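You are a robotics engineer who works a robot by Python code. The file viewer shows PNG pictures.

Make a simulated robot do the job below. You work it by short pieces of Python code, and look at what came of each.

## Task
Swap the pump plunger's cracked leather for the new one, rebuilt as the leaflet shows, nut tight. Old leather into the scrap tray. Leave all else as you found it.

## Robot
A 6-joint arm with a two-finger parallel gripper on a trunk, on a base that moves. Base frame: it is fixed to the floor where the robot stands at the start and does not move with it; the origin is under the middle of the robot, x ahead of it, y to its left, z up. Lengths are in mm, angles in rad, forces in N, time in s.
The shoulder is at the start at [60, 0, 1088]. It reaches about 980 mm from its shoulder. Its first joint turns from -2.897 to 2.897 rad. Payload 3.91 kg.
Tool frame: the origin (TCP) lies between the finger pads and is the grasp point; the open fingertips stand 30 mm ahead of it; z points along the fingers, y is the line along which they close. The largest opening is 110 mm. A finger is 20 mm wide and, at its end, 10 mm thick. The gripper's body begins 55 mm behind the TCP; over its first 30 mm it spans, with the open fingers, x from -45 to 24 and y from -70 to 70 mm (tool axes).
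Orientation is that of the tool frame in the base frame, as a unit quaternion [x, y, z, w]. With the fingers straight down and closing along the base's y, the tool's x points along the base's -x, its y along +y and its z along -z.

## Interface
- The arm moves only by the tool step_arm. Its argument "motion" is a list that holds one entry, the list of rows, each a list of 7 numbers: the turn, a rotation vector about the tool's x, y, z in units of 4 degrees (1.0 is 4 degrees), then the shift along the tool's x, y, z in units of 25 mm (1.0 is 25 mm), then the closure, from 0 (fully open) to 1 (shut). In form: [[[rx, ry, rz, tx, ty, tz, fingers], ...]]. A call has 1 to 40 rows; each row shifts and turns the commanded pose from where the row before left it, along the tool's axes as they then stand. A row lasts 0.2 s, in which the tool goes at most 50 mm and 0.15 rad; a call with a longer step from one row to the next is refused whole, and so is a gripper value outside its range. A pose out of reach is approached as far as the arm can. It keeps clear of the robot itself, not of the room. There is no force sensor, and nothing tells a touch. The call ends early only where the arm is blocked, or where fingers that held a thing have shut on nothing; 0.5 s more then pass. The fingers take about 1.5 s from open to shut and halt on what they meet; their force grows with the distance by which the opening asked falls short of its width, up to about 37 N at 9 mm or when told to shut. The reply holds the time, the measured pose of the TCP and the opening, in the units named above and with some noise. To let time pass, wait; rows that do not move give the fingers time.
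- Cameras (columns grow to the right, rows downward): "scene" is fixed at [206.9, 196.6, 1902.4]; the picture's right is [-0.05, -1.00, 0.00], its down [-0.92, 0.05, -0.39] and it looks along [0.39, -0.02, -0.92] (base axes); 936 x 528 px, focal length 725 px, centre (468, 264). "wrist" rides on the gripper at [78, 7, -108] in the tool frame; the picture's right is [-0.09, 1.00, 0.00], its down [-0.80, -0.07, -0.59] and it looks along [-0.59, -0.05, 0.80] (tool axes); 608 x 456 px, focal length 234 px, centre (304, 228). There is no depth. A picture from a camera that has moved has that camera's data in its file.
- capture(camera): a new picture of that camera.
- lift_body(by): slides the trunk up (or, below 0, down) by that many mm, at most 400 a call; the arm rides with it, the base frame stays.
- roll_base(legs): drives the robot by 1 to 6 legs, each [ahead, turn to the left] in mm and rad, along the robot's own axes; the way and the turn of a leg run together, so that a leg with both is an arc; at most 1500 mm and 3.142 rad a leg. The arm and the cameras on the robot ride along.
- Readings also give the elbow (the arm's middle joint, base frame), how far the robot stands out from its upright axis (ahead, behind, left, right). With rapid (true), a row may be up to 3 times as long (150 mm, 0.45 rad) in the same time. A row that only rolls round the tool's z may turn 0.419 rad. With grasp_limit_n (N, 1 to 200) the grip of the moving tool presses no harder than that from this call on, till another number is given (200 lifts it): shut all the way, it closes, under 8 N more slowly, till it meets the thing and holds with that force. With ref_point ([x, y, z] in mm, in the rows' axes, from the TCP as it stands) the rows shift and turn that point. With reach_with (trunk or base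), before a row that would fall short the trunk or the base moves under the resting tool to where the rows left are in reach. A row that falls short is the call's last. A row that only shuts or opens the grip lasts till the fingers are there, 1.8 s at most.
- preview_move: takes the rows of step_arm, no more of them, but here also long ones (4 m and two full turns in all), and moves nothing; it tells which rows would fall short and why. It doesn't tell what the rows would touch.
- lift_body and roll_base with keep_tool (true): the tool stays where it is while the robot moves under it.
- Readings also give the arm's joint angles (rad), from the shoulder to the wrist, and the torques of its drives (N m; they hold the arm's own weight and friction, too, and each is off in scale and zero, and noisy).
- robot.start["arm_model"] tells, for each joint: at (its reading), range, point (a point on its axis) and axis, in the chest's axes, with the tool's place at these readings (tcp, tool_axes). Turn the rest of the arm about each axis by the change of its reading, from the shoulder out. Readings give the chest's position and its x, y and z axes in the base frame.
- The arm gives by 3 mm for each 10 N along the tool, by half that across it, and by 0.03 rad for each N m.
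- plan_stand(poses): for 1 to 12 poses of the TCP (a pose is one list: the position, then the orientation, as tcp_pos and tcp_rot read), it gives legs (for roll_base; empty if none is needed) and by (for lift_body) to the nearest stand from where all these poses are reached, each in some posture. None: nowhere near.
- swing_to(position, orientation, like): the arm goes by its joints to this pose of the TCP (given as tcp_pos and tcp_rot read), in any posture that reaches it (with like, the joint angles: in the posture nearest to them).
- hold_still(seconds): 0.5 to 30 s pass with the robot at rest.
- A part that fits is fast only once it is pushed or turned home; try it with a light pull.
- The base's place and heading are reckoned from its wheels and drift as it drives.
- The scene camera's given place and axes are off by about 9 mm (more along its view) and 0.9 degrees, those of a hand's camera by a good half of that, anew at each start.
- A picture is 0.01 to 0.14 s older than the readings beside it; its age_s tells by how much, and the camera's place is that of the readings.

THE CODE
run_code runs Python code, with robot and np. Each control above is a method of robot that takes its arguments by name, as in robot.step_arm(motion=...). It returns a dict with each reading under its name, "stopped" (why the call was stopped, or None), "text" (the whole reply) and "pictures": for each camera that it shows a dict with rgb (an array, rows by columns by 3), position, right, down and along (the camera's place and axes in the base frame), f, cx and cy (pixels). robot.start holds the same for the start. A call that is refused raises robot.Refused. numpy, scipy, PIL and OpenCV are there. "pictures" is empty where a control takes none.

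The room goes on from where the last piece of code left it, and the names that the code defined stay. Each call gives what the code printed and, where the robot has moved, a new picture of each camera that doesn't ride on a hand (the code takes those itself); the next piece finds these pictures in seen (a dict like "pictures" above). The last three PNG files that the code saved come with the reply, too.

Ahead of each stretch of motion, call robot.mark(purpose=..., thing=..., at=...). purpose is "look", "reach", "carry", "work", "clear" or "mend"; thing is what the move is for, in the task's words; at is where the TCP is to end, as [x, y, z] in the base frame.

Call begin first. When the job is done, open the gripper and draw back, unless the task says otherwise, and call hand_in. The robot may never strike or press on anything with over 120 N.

Request:
begin()

```text
The code runs in /workdir/runs/start0.
t: 0.0
tcp_pos: [395.5, -282.4, 1211.2]
tcp_rot: [0.0, 1.0, 0.0, 0.0]
grip_width: 110.1
joint angles: [0.703, 0.089, 0.0, 1.765, 0.0, 1.288, -0.703]
joint torques: [-0.18, -11.19, 0.2, -10.57, -0.13, 0.11, -0.07]
elbow: [120.4, -47.7, 1481.8]
trunk travel left (down, up): [-513.0, 97.0]
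robot x, y, heading: [0.2, -1.5, -0.002]
stands out: [450.0, 260.0, 263.0, 354.0]
chest position: [0.7, 0.7, 1087.9]
chest axes: [[1.0, 0.0, -0.0001], [0.0, 1.0, 0.0], [0.0001, 0.0, 1.0]]
at 0 s; pictures: scene
```

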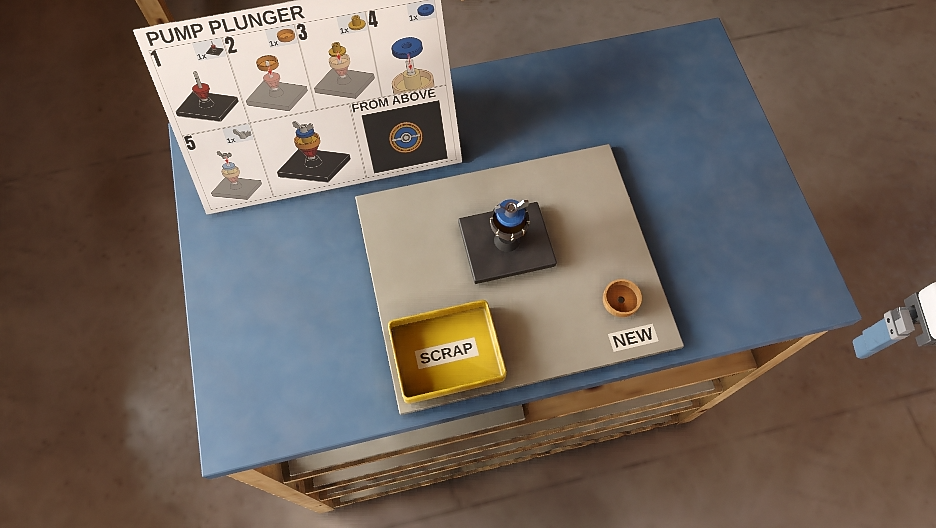

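```python
from PIL import Image
import cv2, json
print(robot.start.keys())
print(robot.start['text'])
print(robot.start['arm_model'])
s=robot.capture(camera='scene')
print({k:v for k,v in s['pictures']['scene'].items() if k!='rgb'})
S=s['pictures']['scene']
im=Image.fromarray(S['rgb'])
im.crop((130,0,470,220)).resize((1700,1100),Image.LANCZOS).save('leaf.png')
im.crop((440,170,680,350)).resize((1440,1080),Image.LANCZOS).save('pl.png')
w=robot.capture(camera='wrist')
W=w['pictures']['wrist']
print({k:v for k,v in W.items() if k!='rgb'})
Image.fromarray(W['rgb']).save('w.png')
```

```text
dict_keys(['stopped', 'text', 't', 'tcp_pos', 'tcp_rot', 'grip_width', 'joint angles', 'joint torques', 'elbow', 'trunk travel left (down, up)', 'robot x, y, heading', 'stands out', 'chest position', 'chest axes', 'pictures', 'arm_model'])
t: 0.0
tcp_pos: [395.5, -282.4, 1211.2]
tcp_rot: [0.0, 1.0, 0.0, 0.0]
grip_width: 110.1
joint angles: [0.703, 0.089, 0.0, 1.765, 0.0, 1.288, -0.703]
joint torques: [-0.18, -11.19, 0.2, -10.57, -0.13, 0.11, -0.07]
elbow: [120.4, -47.7, 1481.8]
trunk travel left (down, up): [-513.0, 97.0]
robot x, y, heading: [0.2, -1.5, -0.002]
stands out: [450.0, 260.0, 263.0, 354.0]
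chest position: [0.7, 0.7, 1087.9]
chest axes: [[1.0, 0.0, -0.0001], [0.0, 1.0, 0.0], [0.0001, 0.0, 1.0]]
{'at': [0.70284, 0.08901, 0.0, 1.7647, -0.00017, 1.2877, -0.70267], 'range': [[-2.86234, 2.86234], [-1.46608, 2.05949], [0.0, 0.0], [0.03491, 2.56563], [-2.86234, 2.86234], [-2.00713, 2.00713], [-3.00197, 3.00197]], 'point': [[59.9, 0.0, -159.8], [59.9, 0.0, 0.2], [68.1, -6.9, 119.7], [115.8, -47.3, 395.2], [210.6, -127.6, 398.4], [394.9, -283.8, 328.2], [394.9, -283.8, 258.2]], 'axis': [[0.0001, 0.0, -1.0], [0.6463, 0.763, 0.0], [0.0, 0.0, 0.0], [0.6463, 0.763, 0.0], [0.7327, -0.6206, -0.2793], [0.6463, 0.7631, -0.0002], [-0.0001, -0.0002, -1.0]], 'slides': [False, False, False, False, False, False, False], 'tcp': [394.9, -283.8, 123.2], 'tool_axes': [[-1.0, 0.0, 0.0001], [0.0, 1.0, -0.0002], [-0.0001, -0.0002, -1.0]]}
{'position': array([ 206.9,  196.6, 1902.4]), 'right': array([-0.0543, -0.9985,  0.    ]), 'down': array([-0.9194,  0.05  , -0.3901]), 'along': array([ 0.3896, -0.0212, -0.9208]), 'f': 725.3, 'cx': 468.0, 'cy': 264.0, 'age_s': 0.036}
{'position': array([ 316.9, -275.3, 1319. ]), 'right': array([8.840e-02, 9.961e-01, 8.000e-04]), 'down': array([ 0.801 , -0.0716,  0.5944]), 'along': array([ 0.592 , -0.052 , -0.8042]), 'f': 233.8, 'cx': 304.0, 'cy': 228.0, 'age_s': 0.025}
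at 0 s; pictures: leaf.png, pl.png, w.png
```

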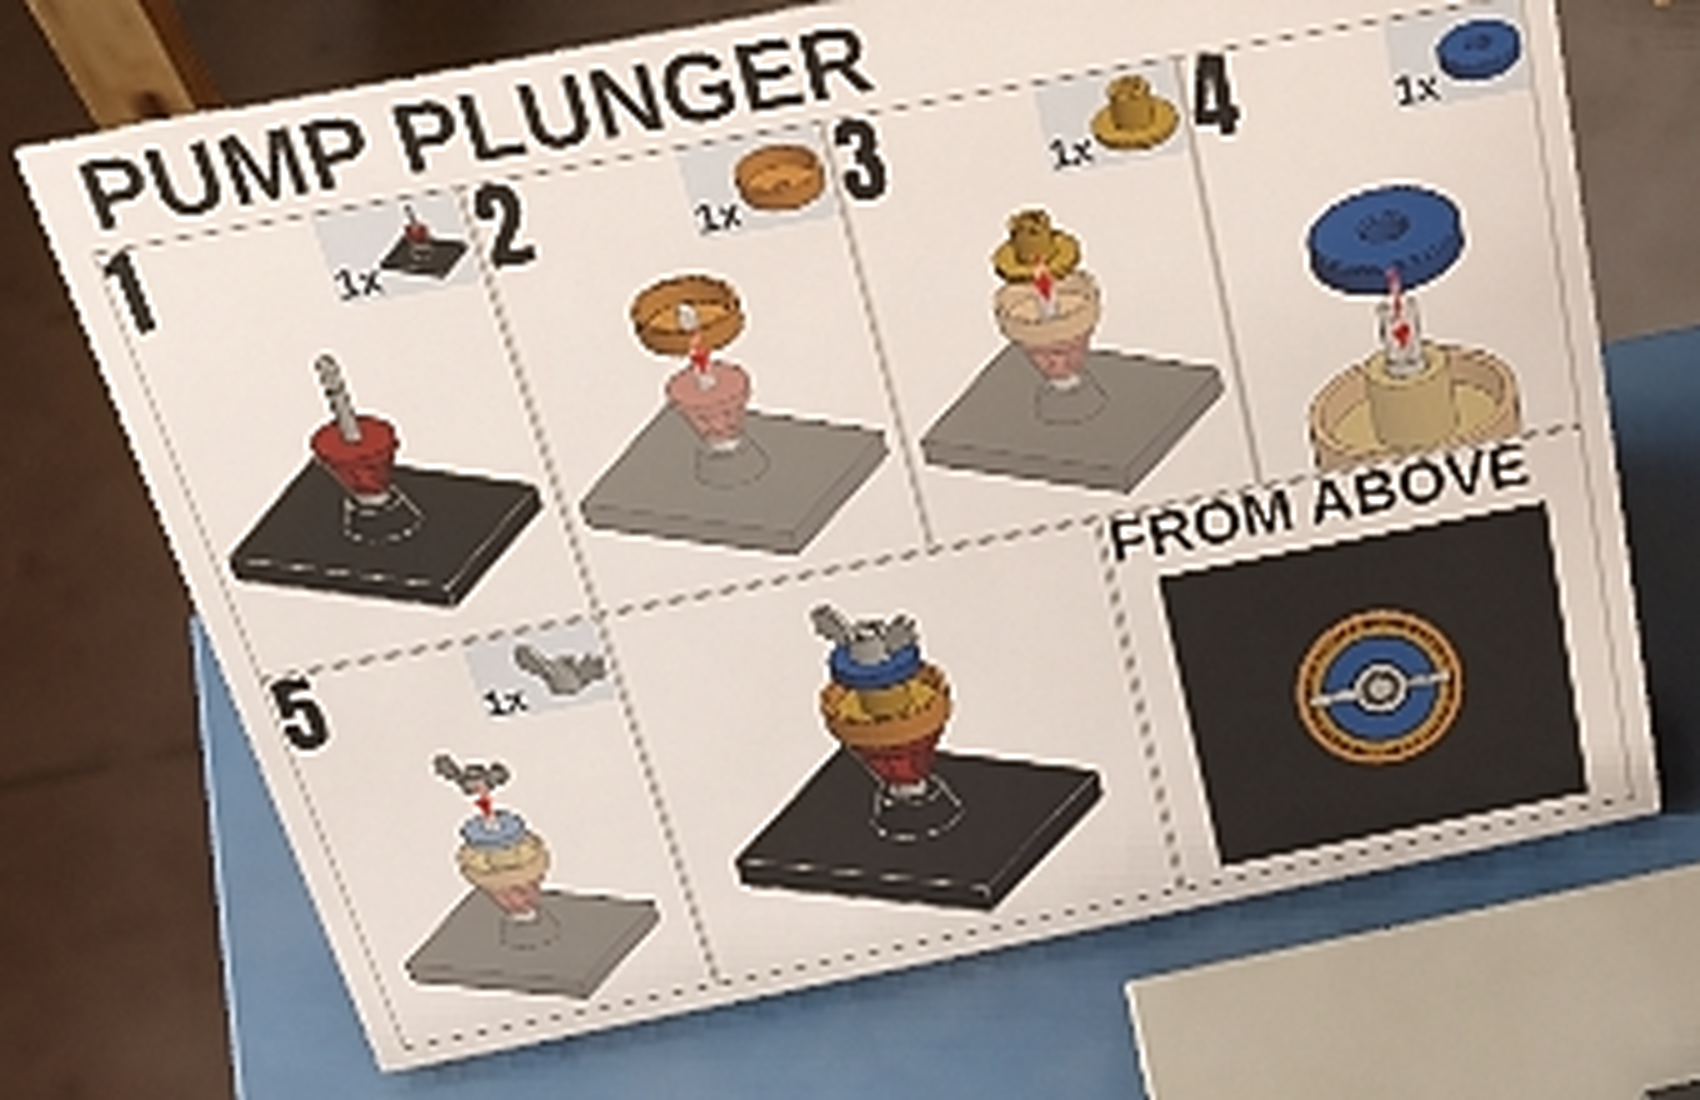

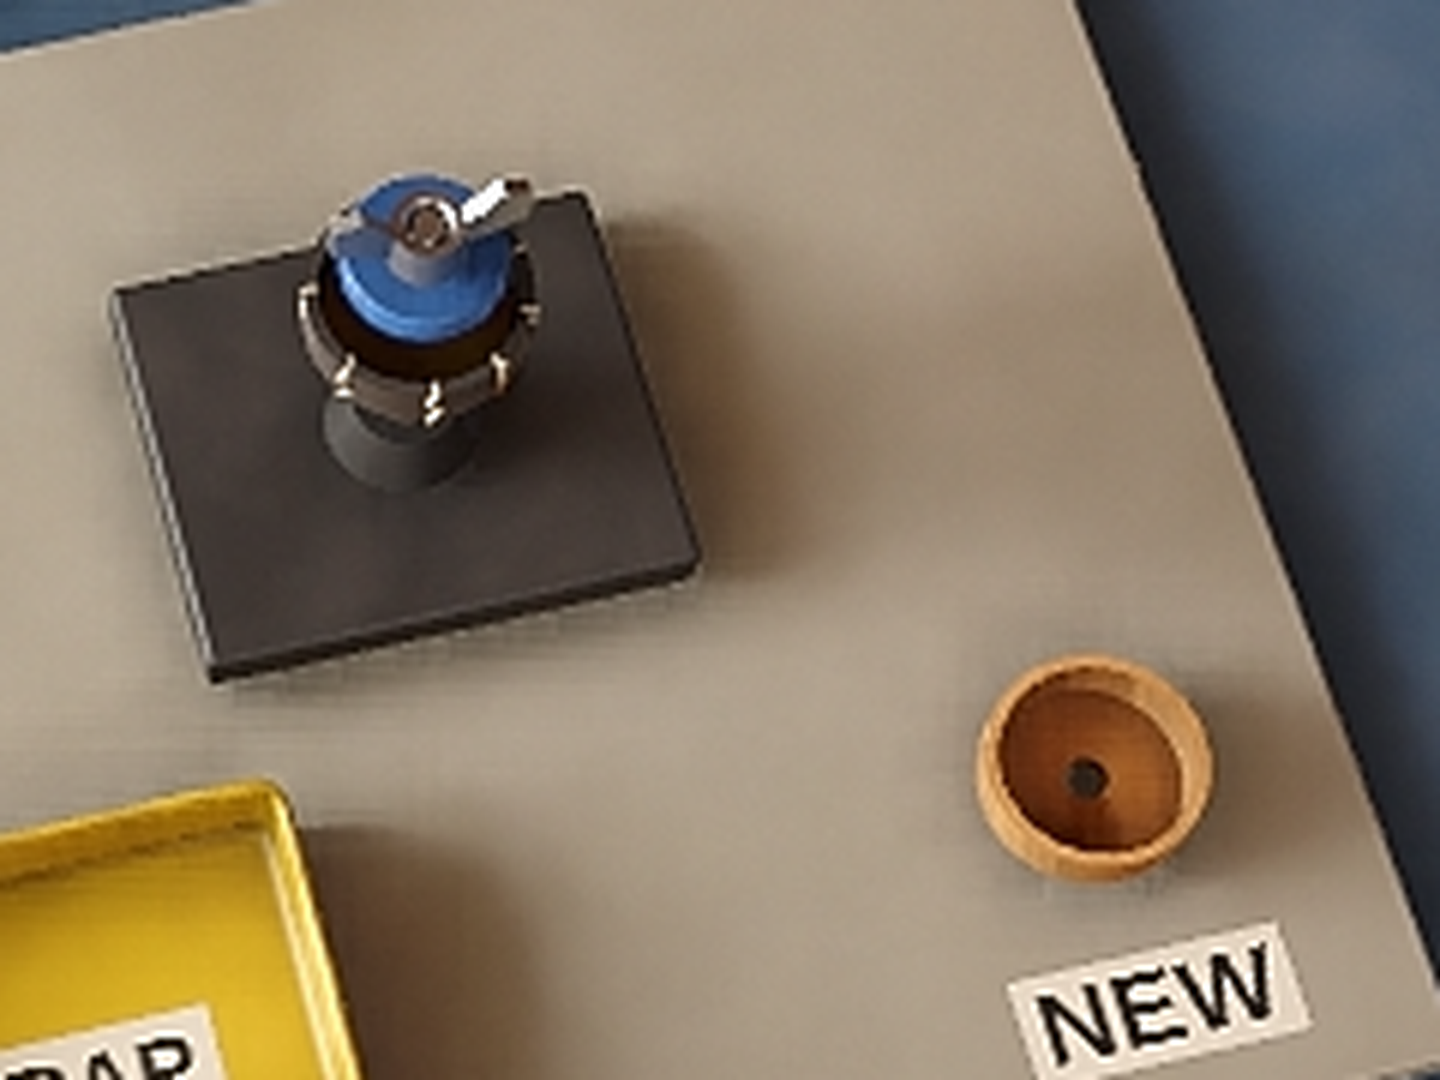

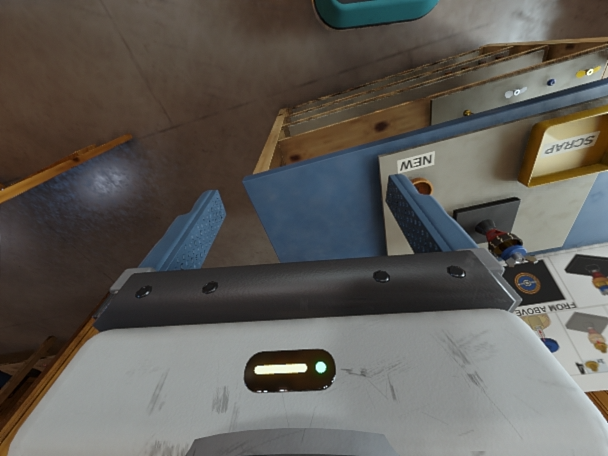

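```python
from scipy.spatial.transform import Rotation as Rot
def cap(cam,n=4):
    ps=[robot.capture(camera=cam) for _ in range(n)]
    P=dict(ps[-1]['pictures'][cam])
    P['rgb']=np.mean([p['pictures'][cam]['rgb'].astype(float) for p in ps],0).round().astype(np.uint8)
    for k in ['position','right','down','along']:
        P[k]=np.mean([p['pictures'][cam][k] for p in ps],0)
    try:
        P['tcp']=np.mean([p['tcp_pos'] for p in ps],0)
        P['rot']=Rot.from_quat([p['tcp_rot'] for p in ps]).mean()
        P['grip']=np.mean([p['grip_width'] for p in ps])
    except Exception as e: print('no reading',e, ps[-1].keys())
    return P
def crop(P,box,sc,name,grid=10,gamma=1.0):
    im=Image.fromarray(P['rgb']).crop(box).resize((int((box[2]-box[0])*sc),int((box[3]-box[1])*sc)),Image.BICUBIC)
    a=np.array(im)
    if gamma!=1: a=(255*(a/255.)**gamma).astype(np.uint8)
    a=np.ascontiguousarray(a)
    if grid:
        for x in range((box[0]//grid+1)*grid,box[2],grid):
            X=int((x-box[0])*sc); cv2.line(a,(X,0),(X,10),(0,255,0),1); cv2.putText(a,str(x),(X-12,24),0,0.4,(0,255,0),1)
        for y in range((box[1]//grid+1)*grid,box[3],grid):
            Y=int((y-box[1])*sc); cv2.line(a,(0,Y),(10,Y),(0,255,0),1); cv2.putText(a,str(y),(12,Y+4),0,0.4,(0,255,0),1)
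    Image.fromarray(a).save(name); return a
def ray(P,u,v):
    d=P['along']+P['right']*(u-P['cx'])/P['f']+P['down']*(v-P['cy'])/P['f']
    return np.array(P['position'],float),d/np.linalg.norm(d)
def onz(P,u,v,z):
    o,d=ray(P,u,v); return o+d*(z-o[2])/d[2]
def proj(P,X):
    d=np.asarray(X,float)-P['position']
    z=d@P['along']
    return np.stack([P['cx']+P['f']*(d@P['right'])/z,P['cy']+P['f']*(d@P['down'])/z],-1)
def tri(obs):
    A=np.zeros((3,3));b=np.zeros(3)
    for P,u,v in obs:
        o,d=ray(P,u,v);M=np.eye(3)-np.outer(d,d);A+=M;b+=M@o
    X=np.linalg.solve(A,b)
    return X,[np.round(proj(P,X)-[u,v],1) for P,u,v in obs]
S0=cap('scene',8);W0=cap('wrist',8)
print(robot.capture(camera='wrist')['text'])
crop(W0,(360,90,608,300),6,'w.png');
crop(S0,(470,185,550,265),14,'pl.png',gamma=0.7);
crop(S0,(265,100,455,195),9,'leaf.png');
```

```text
no reading 'tcp_pos' dict_keys(['stopped', 'text', 'taken', 'pictures'])
no reading 'tcp_pos' dict_keys(['stopped', 'text', 'taken', 'pictures'])
taken
at 0 s; pictures: w.png, pl.png, leaf.png
```

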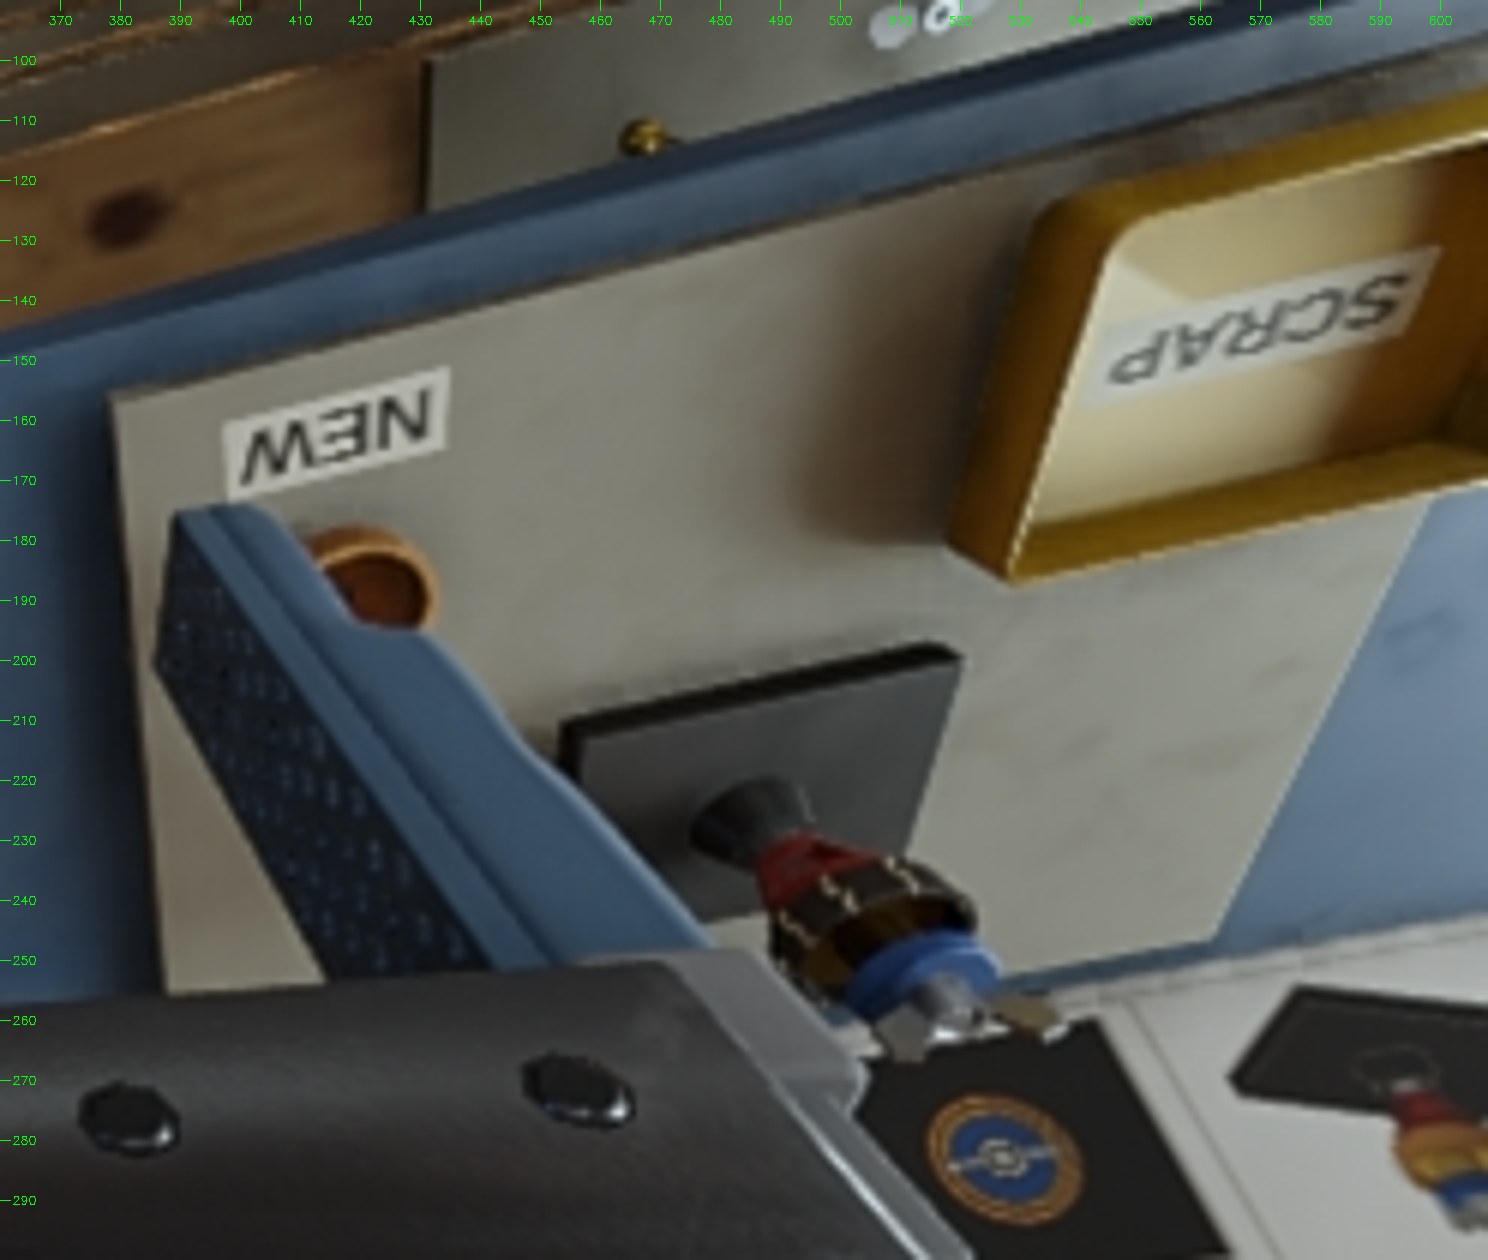

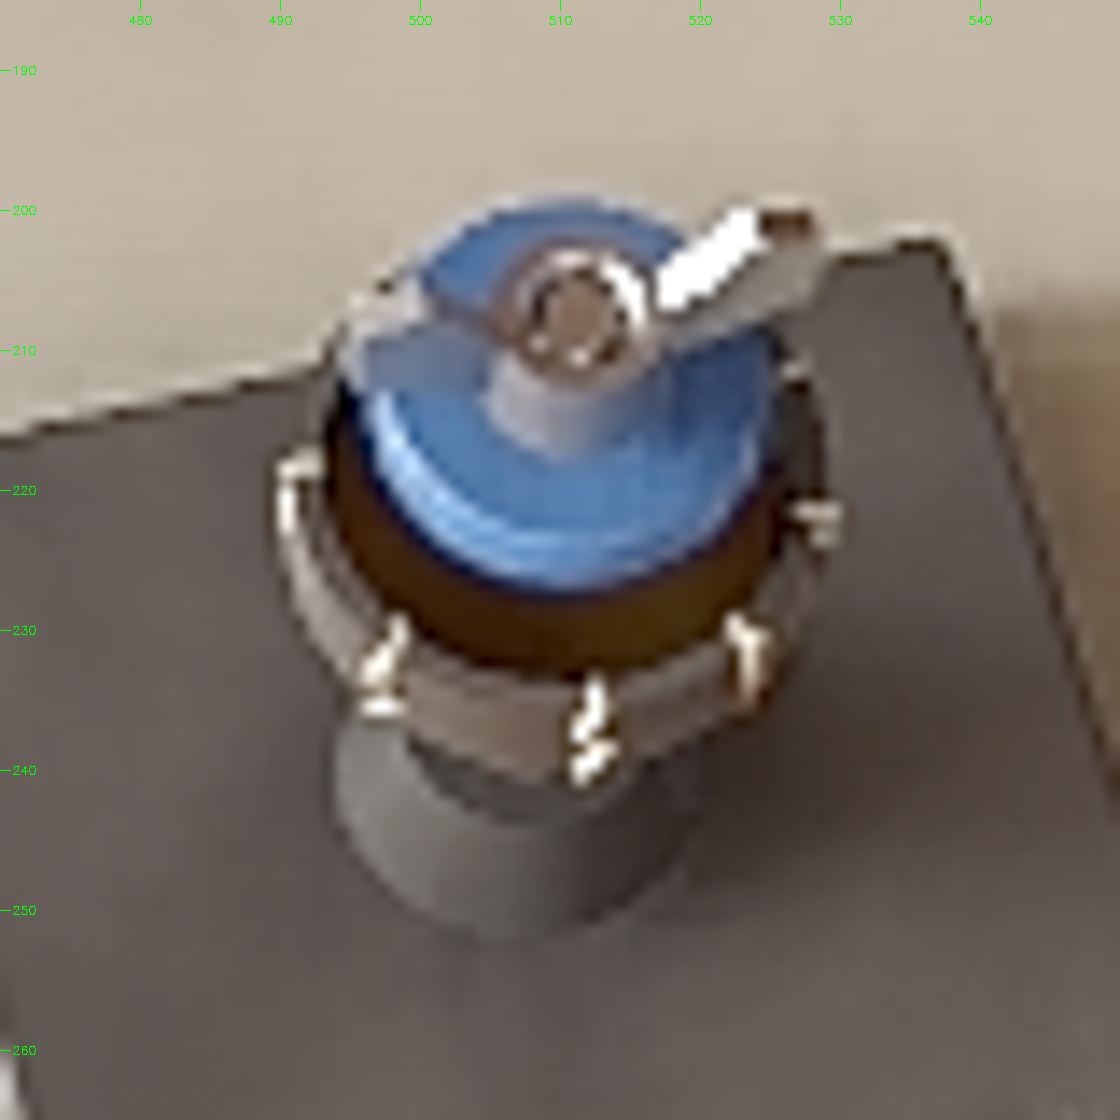

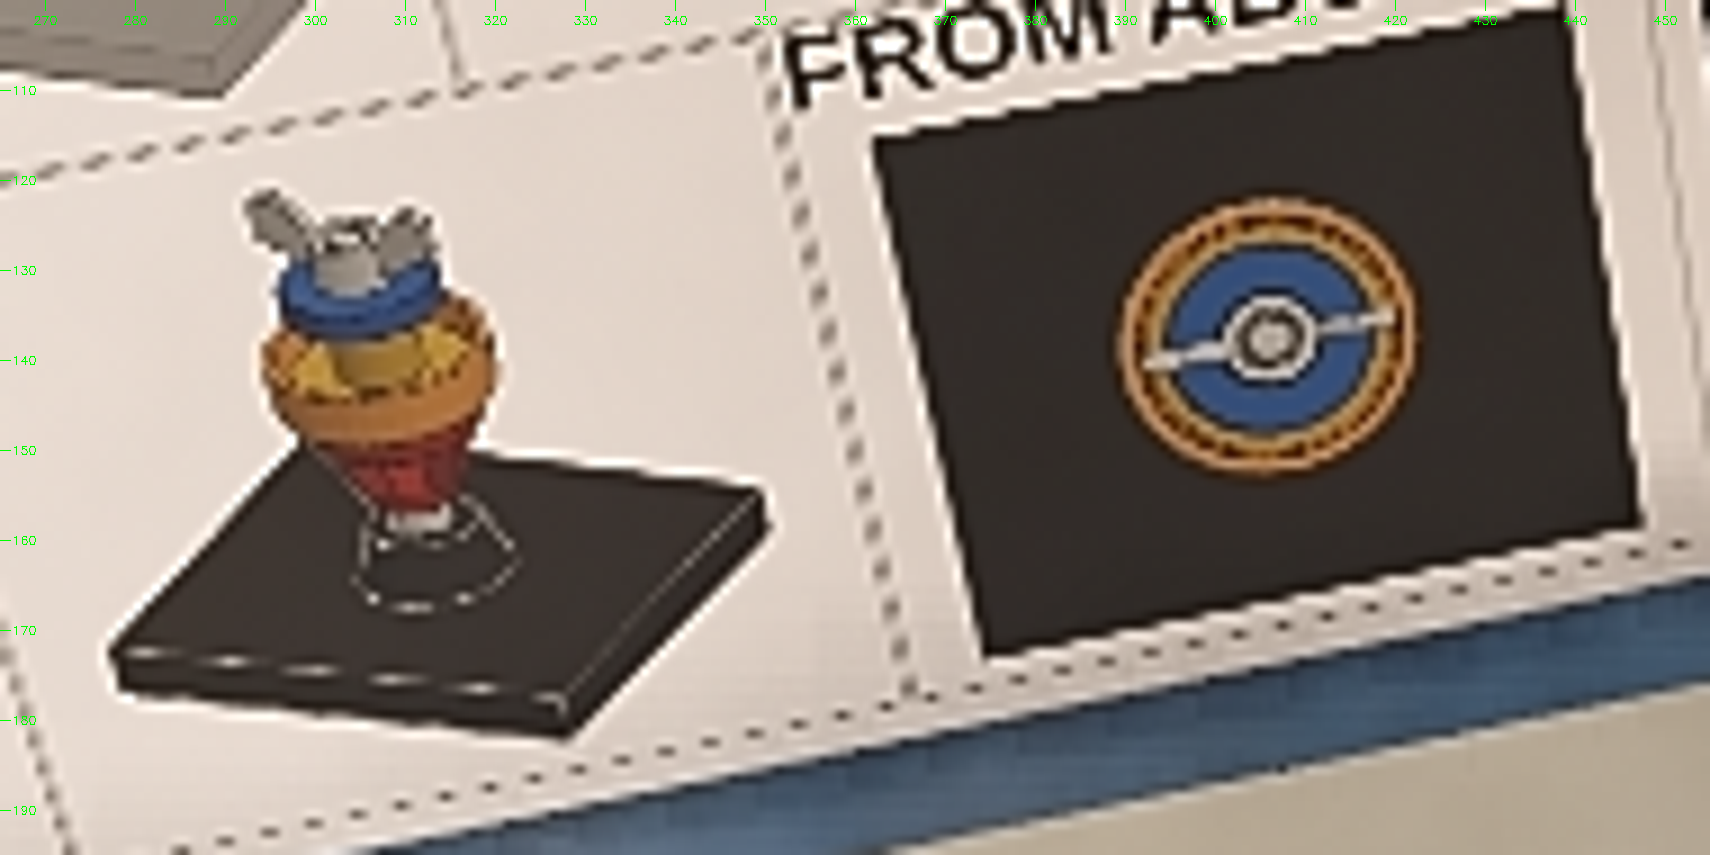

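```python
pts={'mat':((683,347),(378.5,155.5)),'n1':((607.8,333.7),(434.5,164.3)),'n2':((652.7,323.7),(398,173.5)),'n3':((658.7,341.2),(397,160.3)),
'tab':((860,317),(243,180)),'b1':((475.3,281.3),(520.3,199.5)),'b2':((556.5,262.7),(457,212.8)),'stud':((511.3,207.5),(519.7,260)),'matFL':((356,197),(562,247))}
for k,(a,b) in pts.items():
    X,e=tri([(S0,*a),(W0,*b)]);print(k,X.round(1),e)
```

```text
mat [ 494.7 -140.5  855.1] [array([-0.2,  2.1]), array([-0.3,  1.6])]
n1 [519.  -28.9 864.6] [array([-0.2,  1.8]), array([-0.3,  1.4])]
n2 [532.2 -98.8 863.1] [array([-0.2,  1.2]), array([-0.2,  0.9])]
n3 [ 504.8 -104.1  860.9] [array([-0.2,  1.5]), array([-0.2,  1.1])]
tab [ 538.6 -437.5  818.5] [array([-0.9,  1.8]), array([-0.4,  1.3])]
b1 [607.6 164.2 881. ] [array([-0.3,  1.5]), array([-0.4,  1. ])]
b2 [630.8  38.8 881.4] [array([-0.5,  1.8]), array([-0.4,  1.2])]
stud [672.1 111.  993.9] [array([-0.5,  1.3]), array([-0.4,  0.9])]
matFL [769.7 347.1 868.1] [array([-0.2,  1. ]), array([-0.2,  0.6])]
at 0 s; pictures: none, as the robot has not moved
```

```python
from scipy.ndimage import map_coordinates, gaussian_filter
def edge_pts(P,a,b,n=30,half=4):
    img=gaussian_filter(P['rgb'].astype(float),(0.6,0.6,0))
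    a=np.array(a,float);b=np.array(b,float);t=(b-a)/np.linalg.norm(b-a);nr=np.array([-t[1],t[0]])
    out=[];ss=np.arange(-half,half+.01,.1)
    for f in np.linspace(0.04,.96,n):
        c=a+f*(b-a)
        prof=0
        for dt in (-1,0,1):
            q=c+dt*t+ss[:,None]*nr
            prof=prof+np.stack([map_coordinates(img[...,k],[q[:,1]-.5,q[:,0]-.5],order=3,mode='nearest') for k in range(3)],1)
        g=np.linalg.norm(np.gradient(prof,axis=0),axis=1)
        out.append(c+ss[np.argmax(g)]*nr)
    return np.array(out)
def straight(P,a,b,n=14,half=5):
    p=edge_pts(P,a,b,n,half);c=p.mean(0);u,s,vt=np.linalg.svd(p-c);print(((p-c)@vt[1]).round(1))
straight(S0,(721,18),(860,317))
straight(S0,(171,150),(203,476))
straight(S0,(203,476),(860,317))
straight(S0,(610,145),(683,347))
straight(W0,(378.5,155.5),(608,96))
straight(W0,(243,178),(608,79))
crop(W0,(0,0,608,456),2.5,'w.png',grid=50)
crop(S0,(600,200,936,420),5,'pl.png',grid=20);
```

```text
[ 0.2 -0.  -0.  -0.2 -0.4 -0.3  0.8 -0.5  0.5  0.2  0.2 -0.1 -0.2 -0.2]
[ 0.  -0.1 -0.1  0.2  0.2 -0.  -0.1 -0.1  0.2  0.1 -0.1 -0.1  0.   0.1]
[ 1.  -2.5  1.2  1.1  1.1  1.  -2.3  0.9 -2.2 -2.4  0.8  0.7  0.7  0.6]
[ 0.  -0.  -0.   0.1 -0.   0.1 -0.1 -0.1  0.  -0.1  0.1  0.1  0.1 -0.1]
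[-0.7 -0.4 -0.2 -0.1  0.1  0.5  0.6  0.7  0.8  1.3 -0.8 -0.7 -0.6 -0.4]
[-1.5 -1.7 -1.6 -1.4  3.   3.2 -1.4  3.6  4.  -1.3 -1.3 -1.2 -1.1 -1.3]
at 0 s; pictures: w.png, pl.png
```

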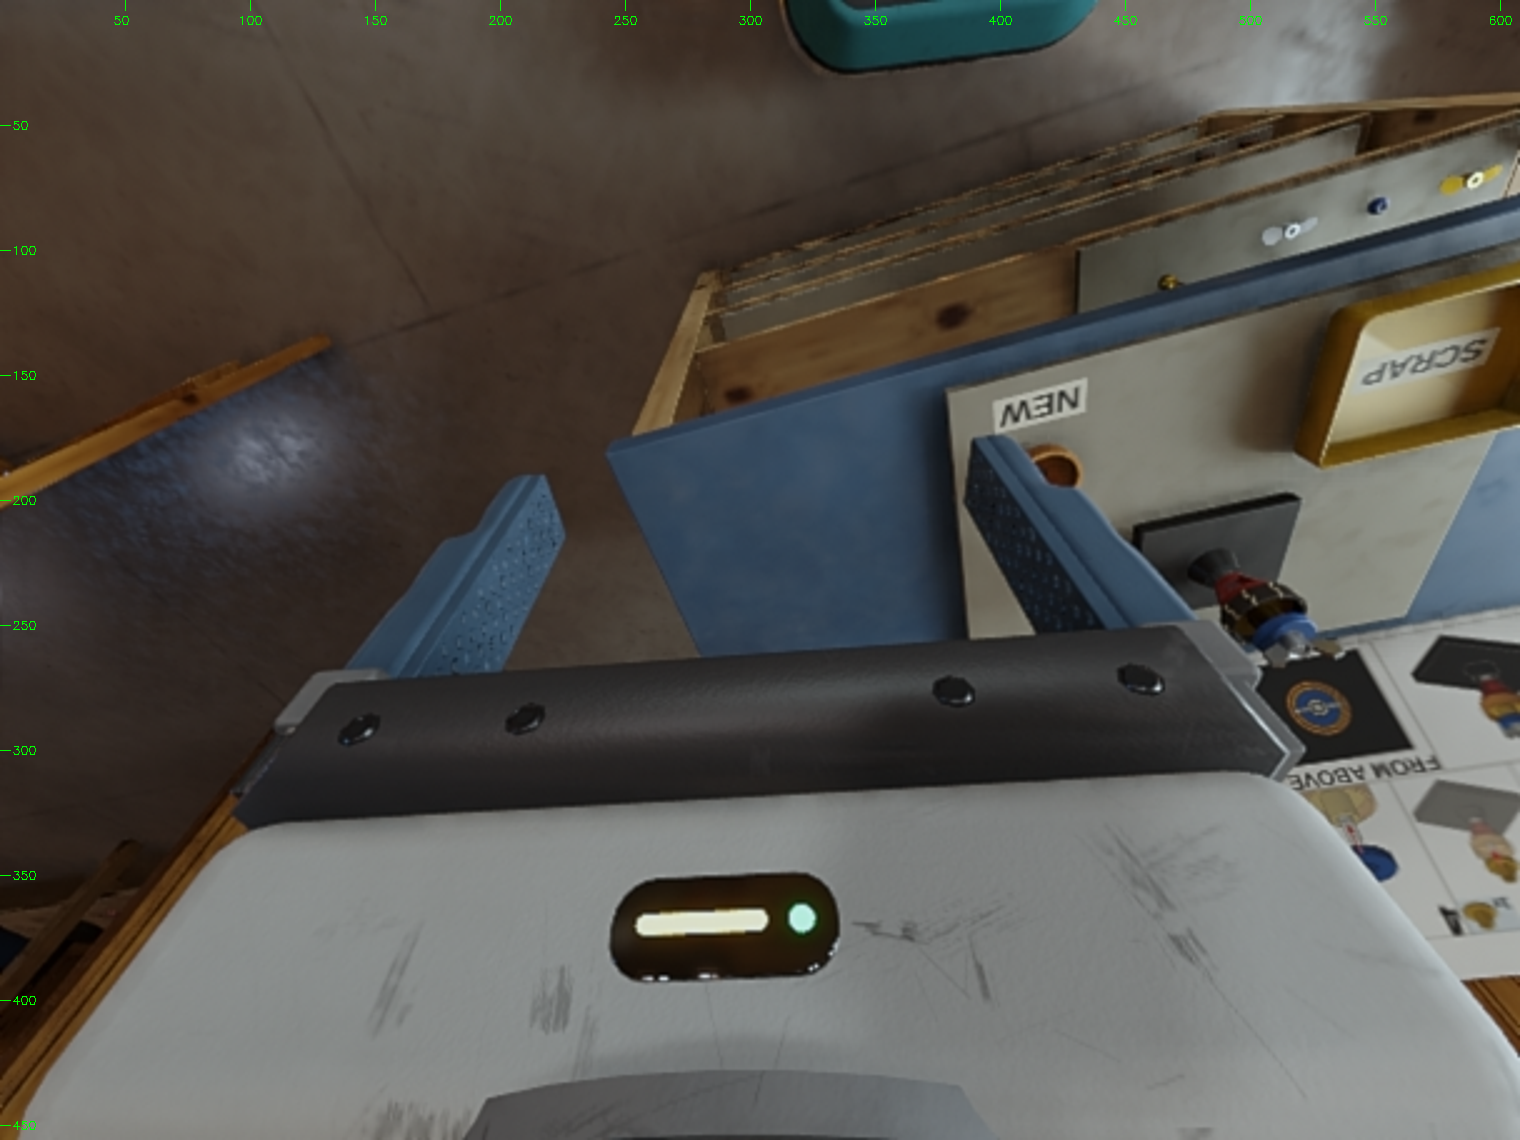

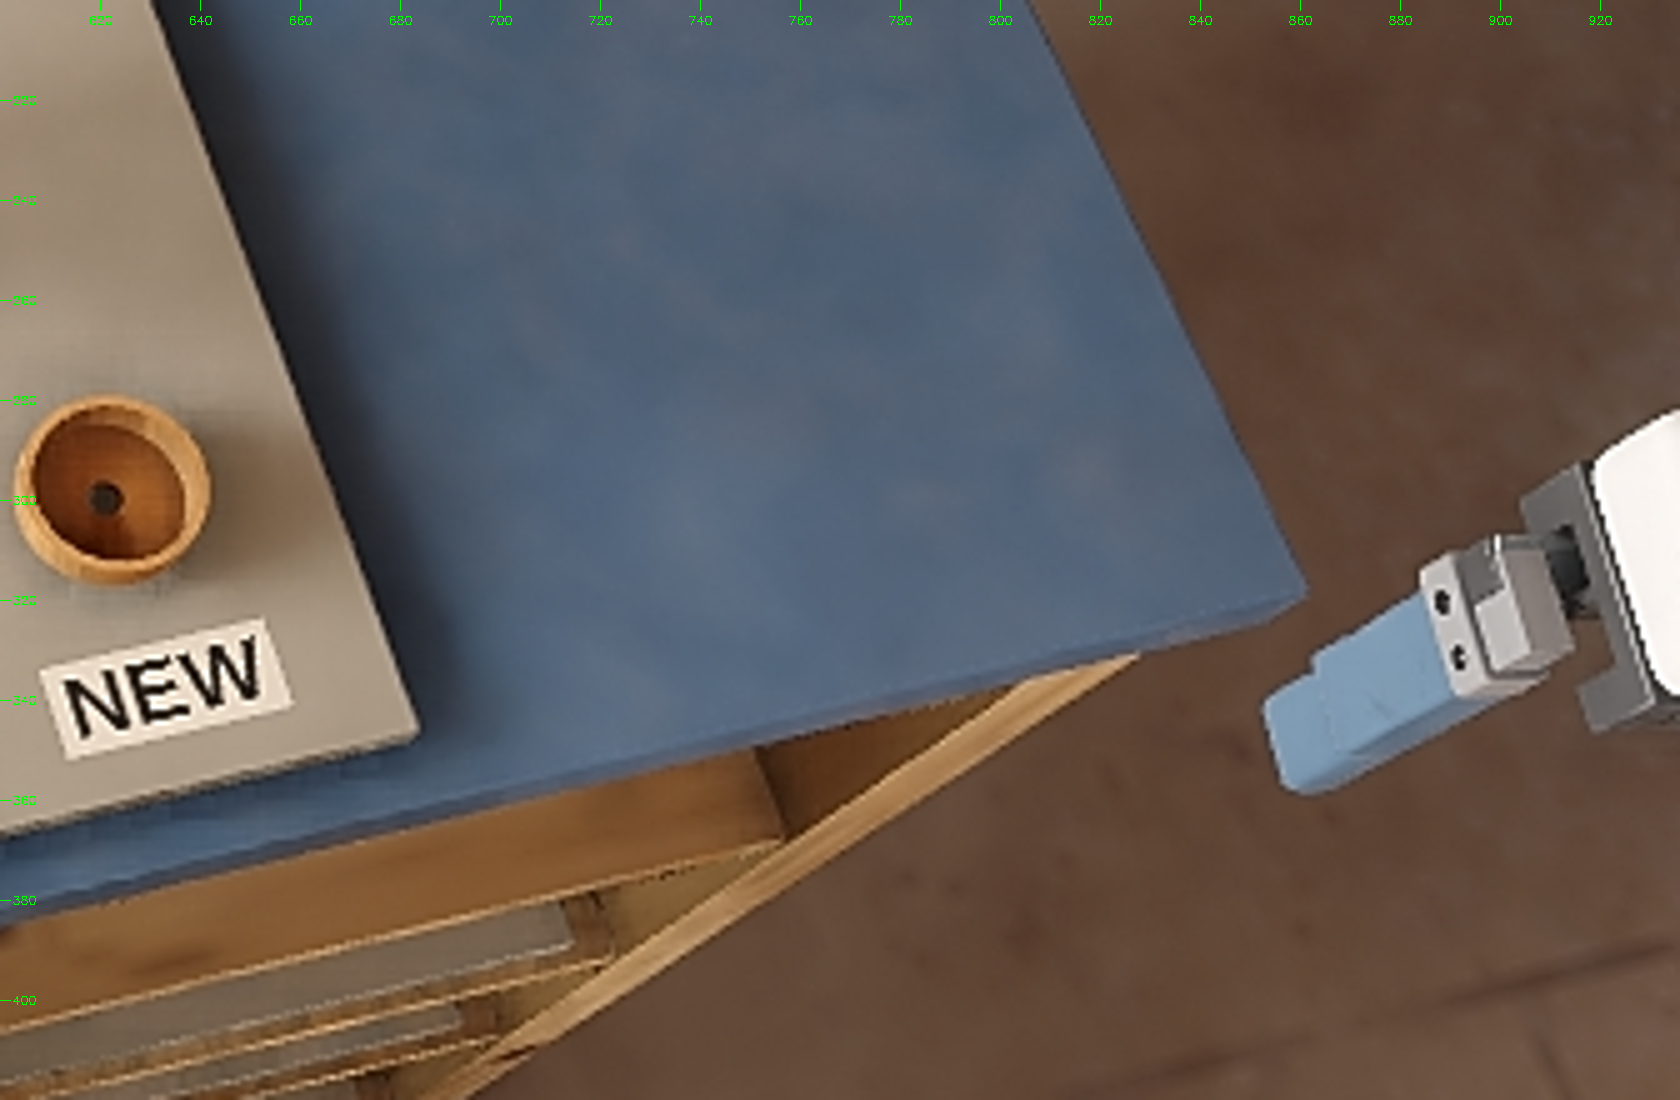

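```python
for i in range(5):
    r=robot.capture(camera='wrist');p=r['pictures']['wrist'];print(p['position'],p['right'],p['along'],r['taken'])
def cap(cam,n=4):
    ps=[robot.capture(camera=cam) for _ in range(n)]
    P=dict(ps[-1]['pictures'][cam])
    P['rgb']=np.mean([p['pictures'][cam]['rgb'].astype(float) for p in ps],0).round().astype(np.uint8)
    for k in ['position','right','down','along']:
        P[k]=np.mean([p['pictures'][cam][k] for p in ps],0)
    return P
R0=Rot.from_quat([0,1,0,0]);p0=np.array(robot.start['tcp_pos'])
print(robot.start['tcp_pos'],robot.start['tcp_rot'])
for x in (10,-10):
    for y in (-55,55):
        print(x,y,proj(W0,p0+R0.apply([x,y,30])))
a=onz(S0,497.5,206.5,1003);b=onz(S0,526,201,1003);print(a,b,np.degrees(np.arctan2(*(a-b)[[1,0]])))
for n,uv,z in [('leafR',(463,162),850),('leafL',(207,213),850),('new',(622.5,296.5),883),('tray',(447,352),868),('matFR',(610,145),865),('matNL',(400,413),865)]: print(n,onz(S0,*uv,z).round(0))
crop(W0,(180,170,260,250),12,'a.png');crop(W0,(360,160,440,240),12,'b.png');
```

```text
[ 316.9 -275.3 1319. ] [8.840e-02 9.961e-01 8.000e-04] [ 0.592  -0.052  -0.8042] 
[ 316.9 -275.3 1319. ] [8.840e-02 9.961e-01 8.000e-04] [ 0.592  -0.052  -0.8042] 
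[ 316.9 -275.3 1319. ] [8.840e-02 9.961e-01 8.000e-04] [ 0.592  -0.052  -0.8042] 
[ 316.9 -275.3 1319. ] [8.840e-02 9.961e-01 8.000e-04] [ 0.592  -0.052  -0.8042] 
[ 316.9 -275.3 1319. ] [8.840e-02 9.961e-01 8.000e-04] [ 0.592  -0.052  -0.8042] 
[395.5, -282.4, 1211.2] [0.0, 1.0, 0.0, 0.0]
10 -55 [219.48957865 193.96629926]
10 55 [388.2450637 180.2957403]
-10 -55 [227.98188449 218.88195059]
-10 55 [384.61211056 207.10452842]
[ 672.10656115  130.12017328 1003.        ] [ 678.5644859    89.72652842 1003.        ] 99.0832808307122
leafR [838. 171. 850.]
leafL [765. 591. 850.]
new [573. -55. 883.]
tray [506. 211. 868.]
matFR [848. -76. 865.]
matNL [420. 282. 865.]
at 0 s; pictures: a.png, b.png
```

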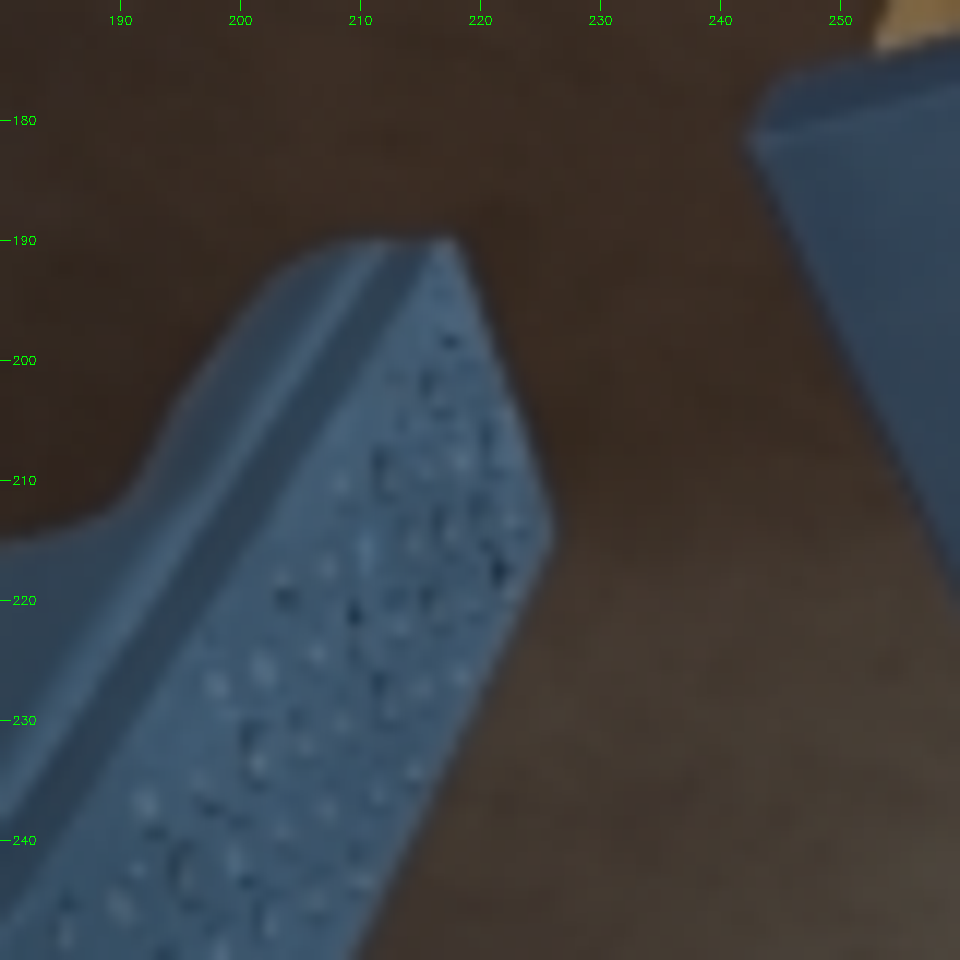

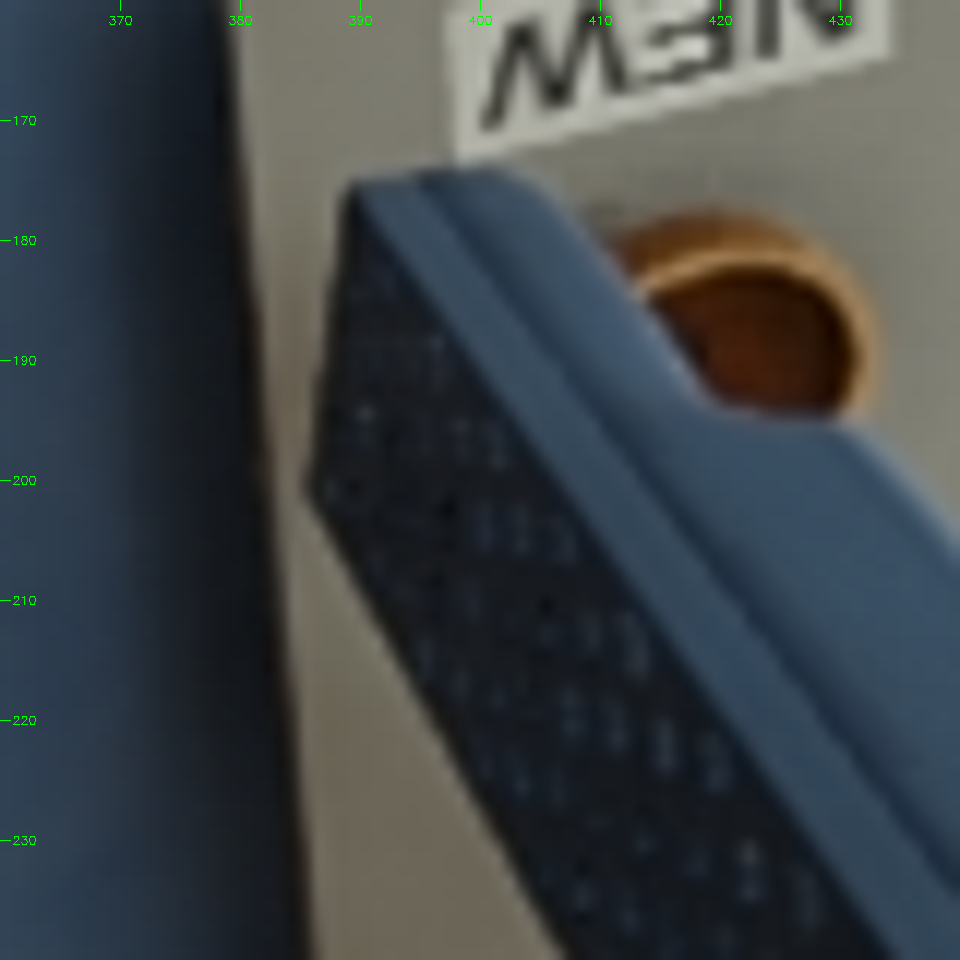

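```python
def Ryaw(psi): return Rot.from_euler('z',psi,degrees=True)*R0
def camR(P):
    M=np.stack([P['right'],P['down'],P['along']],1);return Rot.from_matrix(M)
Rtc=R0.inv()*camR(W0); ptc=np.array([78.3,7.1,-107.8])
def tool_of(P):
    R=camR(P)*Rtc.inv(); return P['position']-R.apply(ptc),R
def yaw_of(R):
    x=-R.apply([1,0,0]);return np.degrees(np.arctan2(x[1],x[0]))
def tilt_of(R): return np.degrees(R.apply([0,0,1])[:2])
cmd={'p':p0.copy(),'psi':0.0,'g':110.0}
LOG=[]
def clo(g): return float(np.clip(1-g/110.,0,1))
def rows_for(path):
    p,psi=cmd['p'].copy(),cmd['psi'];rows=[]
    for q,ps,g in path:
        d=Ryaw(psi).inv().apply(np.asarray(q,float)-p)
        rows.append([0.,0.,float(-(ps-psi)/4)]+[float(v) for v in d/25]+[clo(g)])
        p,psi=np.asarray(q,float),ps
    return rows
def run(path,quiet=False,**kw):
    rows=rows_for(path)
    r=robot.step_arm(motion=[rows],**kw)
    cmd['p']=np.asarray(path[-1][0],float).copy();cmd['psi']=path[-1][1];cmd['g']=path[-1][2]
    R=Rot.from_quat(r['tcp_rot'])
    LOG.append((dict(cmd),{k:v for k,v in r.items() if k!='pictures'}))
    if not quiet or r['stopped']: print('t',r['t'],'stop',r['stopped'],'cmd',cmd['p'].round(1),round(cmd['psi'],1),'| tcp',r['tcp_pos'],'yaw %.1f'%yaw_of(R),'tilt',tilt_of(R).round(2),'grip',r['grip_width'],'q7',r['joint angles'][-1],'tq',r['joint torques'])
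    return r
def ease(n): 
    t=np.arange(1,n+1)/n; return (1-np.cos(np.pi*t))/2
def seg(p=None,psi=None,g=None,n=None,frm=None,v=45.,lin=False):
    a,pa,ga=frm if frm is not None else (cmd['p'],cmd['psi'],cmd['g'])
    a=np.asarray(a,float);p=a if p is None else np.asarray(p,float);psi=pa if psi is None else psi;g=ga if g is None else g
    if n is None: n=int(max(2,np.ceil(1.571*np.linalg.norm(p-a)/v),np.ceil(1.571*abs(psi-pa)/8.3)))
    ss=np.arange(1,n+1)/n if lin else ease(n)
    return [(a+s*(p-a),pa+s*(psi-pa),g) for s in ss]
V={'W0':W0}
def look(name,n=6,save=True):
    P=cap('wrist',n);P['cmd']=dict(cmd);V[name]=P;p,R=tool_of(P)
    print(name,'tool',p.round(2),'yaw %.2f'%yaw_of(R),'tilt',tilt_of(R).round(2),'err',(p-cmd['p']).round(2))
    if save: crop(P,(104,20,504,280),4,name+'.png',grid=20)
    return P
A=np.array([672,111,1080.])
mid=p0+0.6*(A-p0)
path=seg(mid,-81*.6,70)
print(robot.preview_move(motion=[rows_for(path+seg(A,-81,50,frm=path[-1]))])['text'])
robot.mark(purpose='reach',thing='wing nut',at=[672,111,1012])
r=run(path);print(r['pictures'].keys())
look('W1');
crop(V['W1'],(104,0,608,290),3.4,'W1.png',grid=20);
```

```text
every row is in reach
t 2.9 stop None cmd [ 561.4  -46.4 1132.5] -48.6 | tcp [560.7, -47.0, 1132.5] yaw -48.9 tilt [-0.26 -0.01] grip 70.1 q7 0.761 tq [-0.36, -14.7, 0.25, -10.36, -0.12, 0.14, -0.06]
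dict_keys([])
W1 tool [ 560.51  -46.72 1131.64] yaw -48.72 tilt [-0.22 -0.1 ] err [-0.89 -0.36 -0.84]
at 3 s; pictures: scene, W1.png
```

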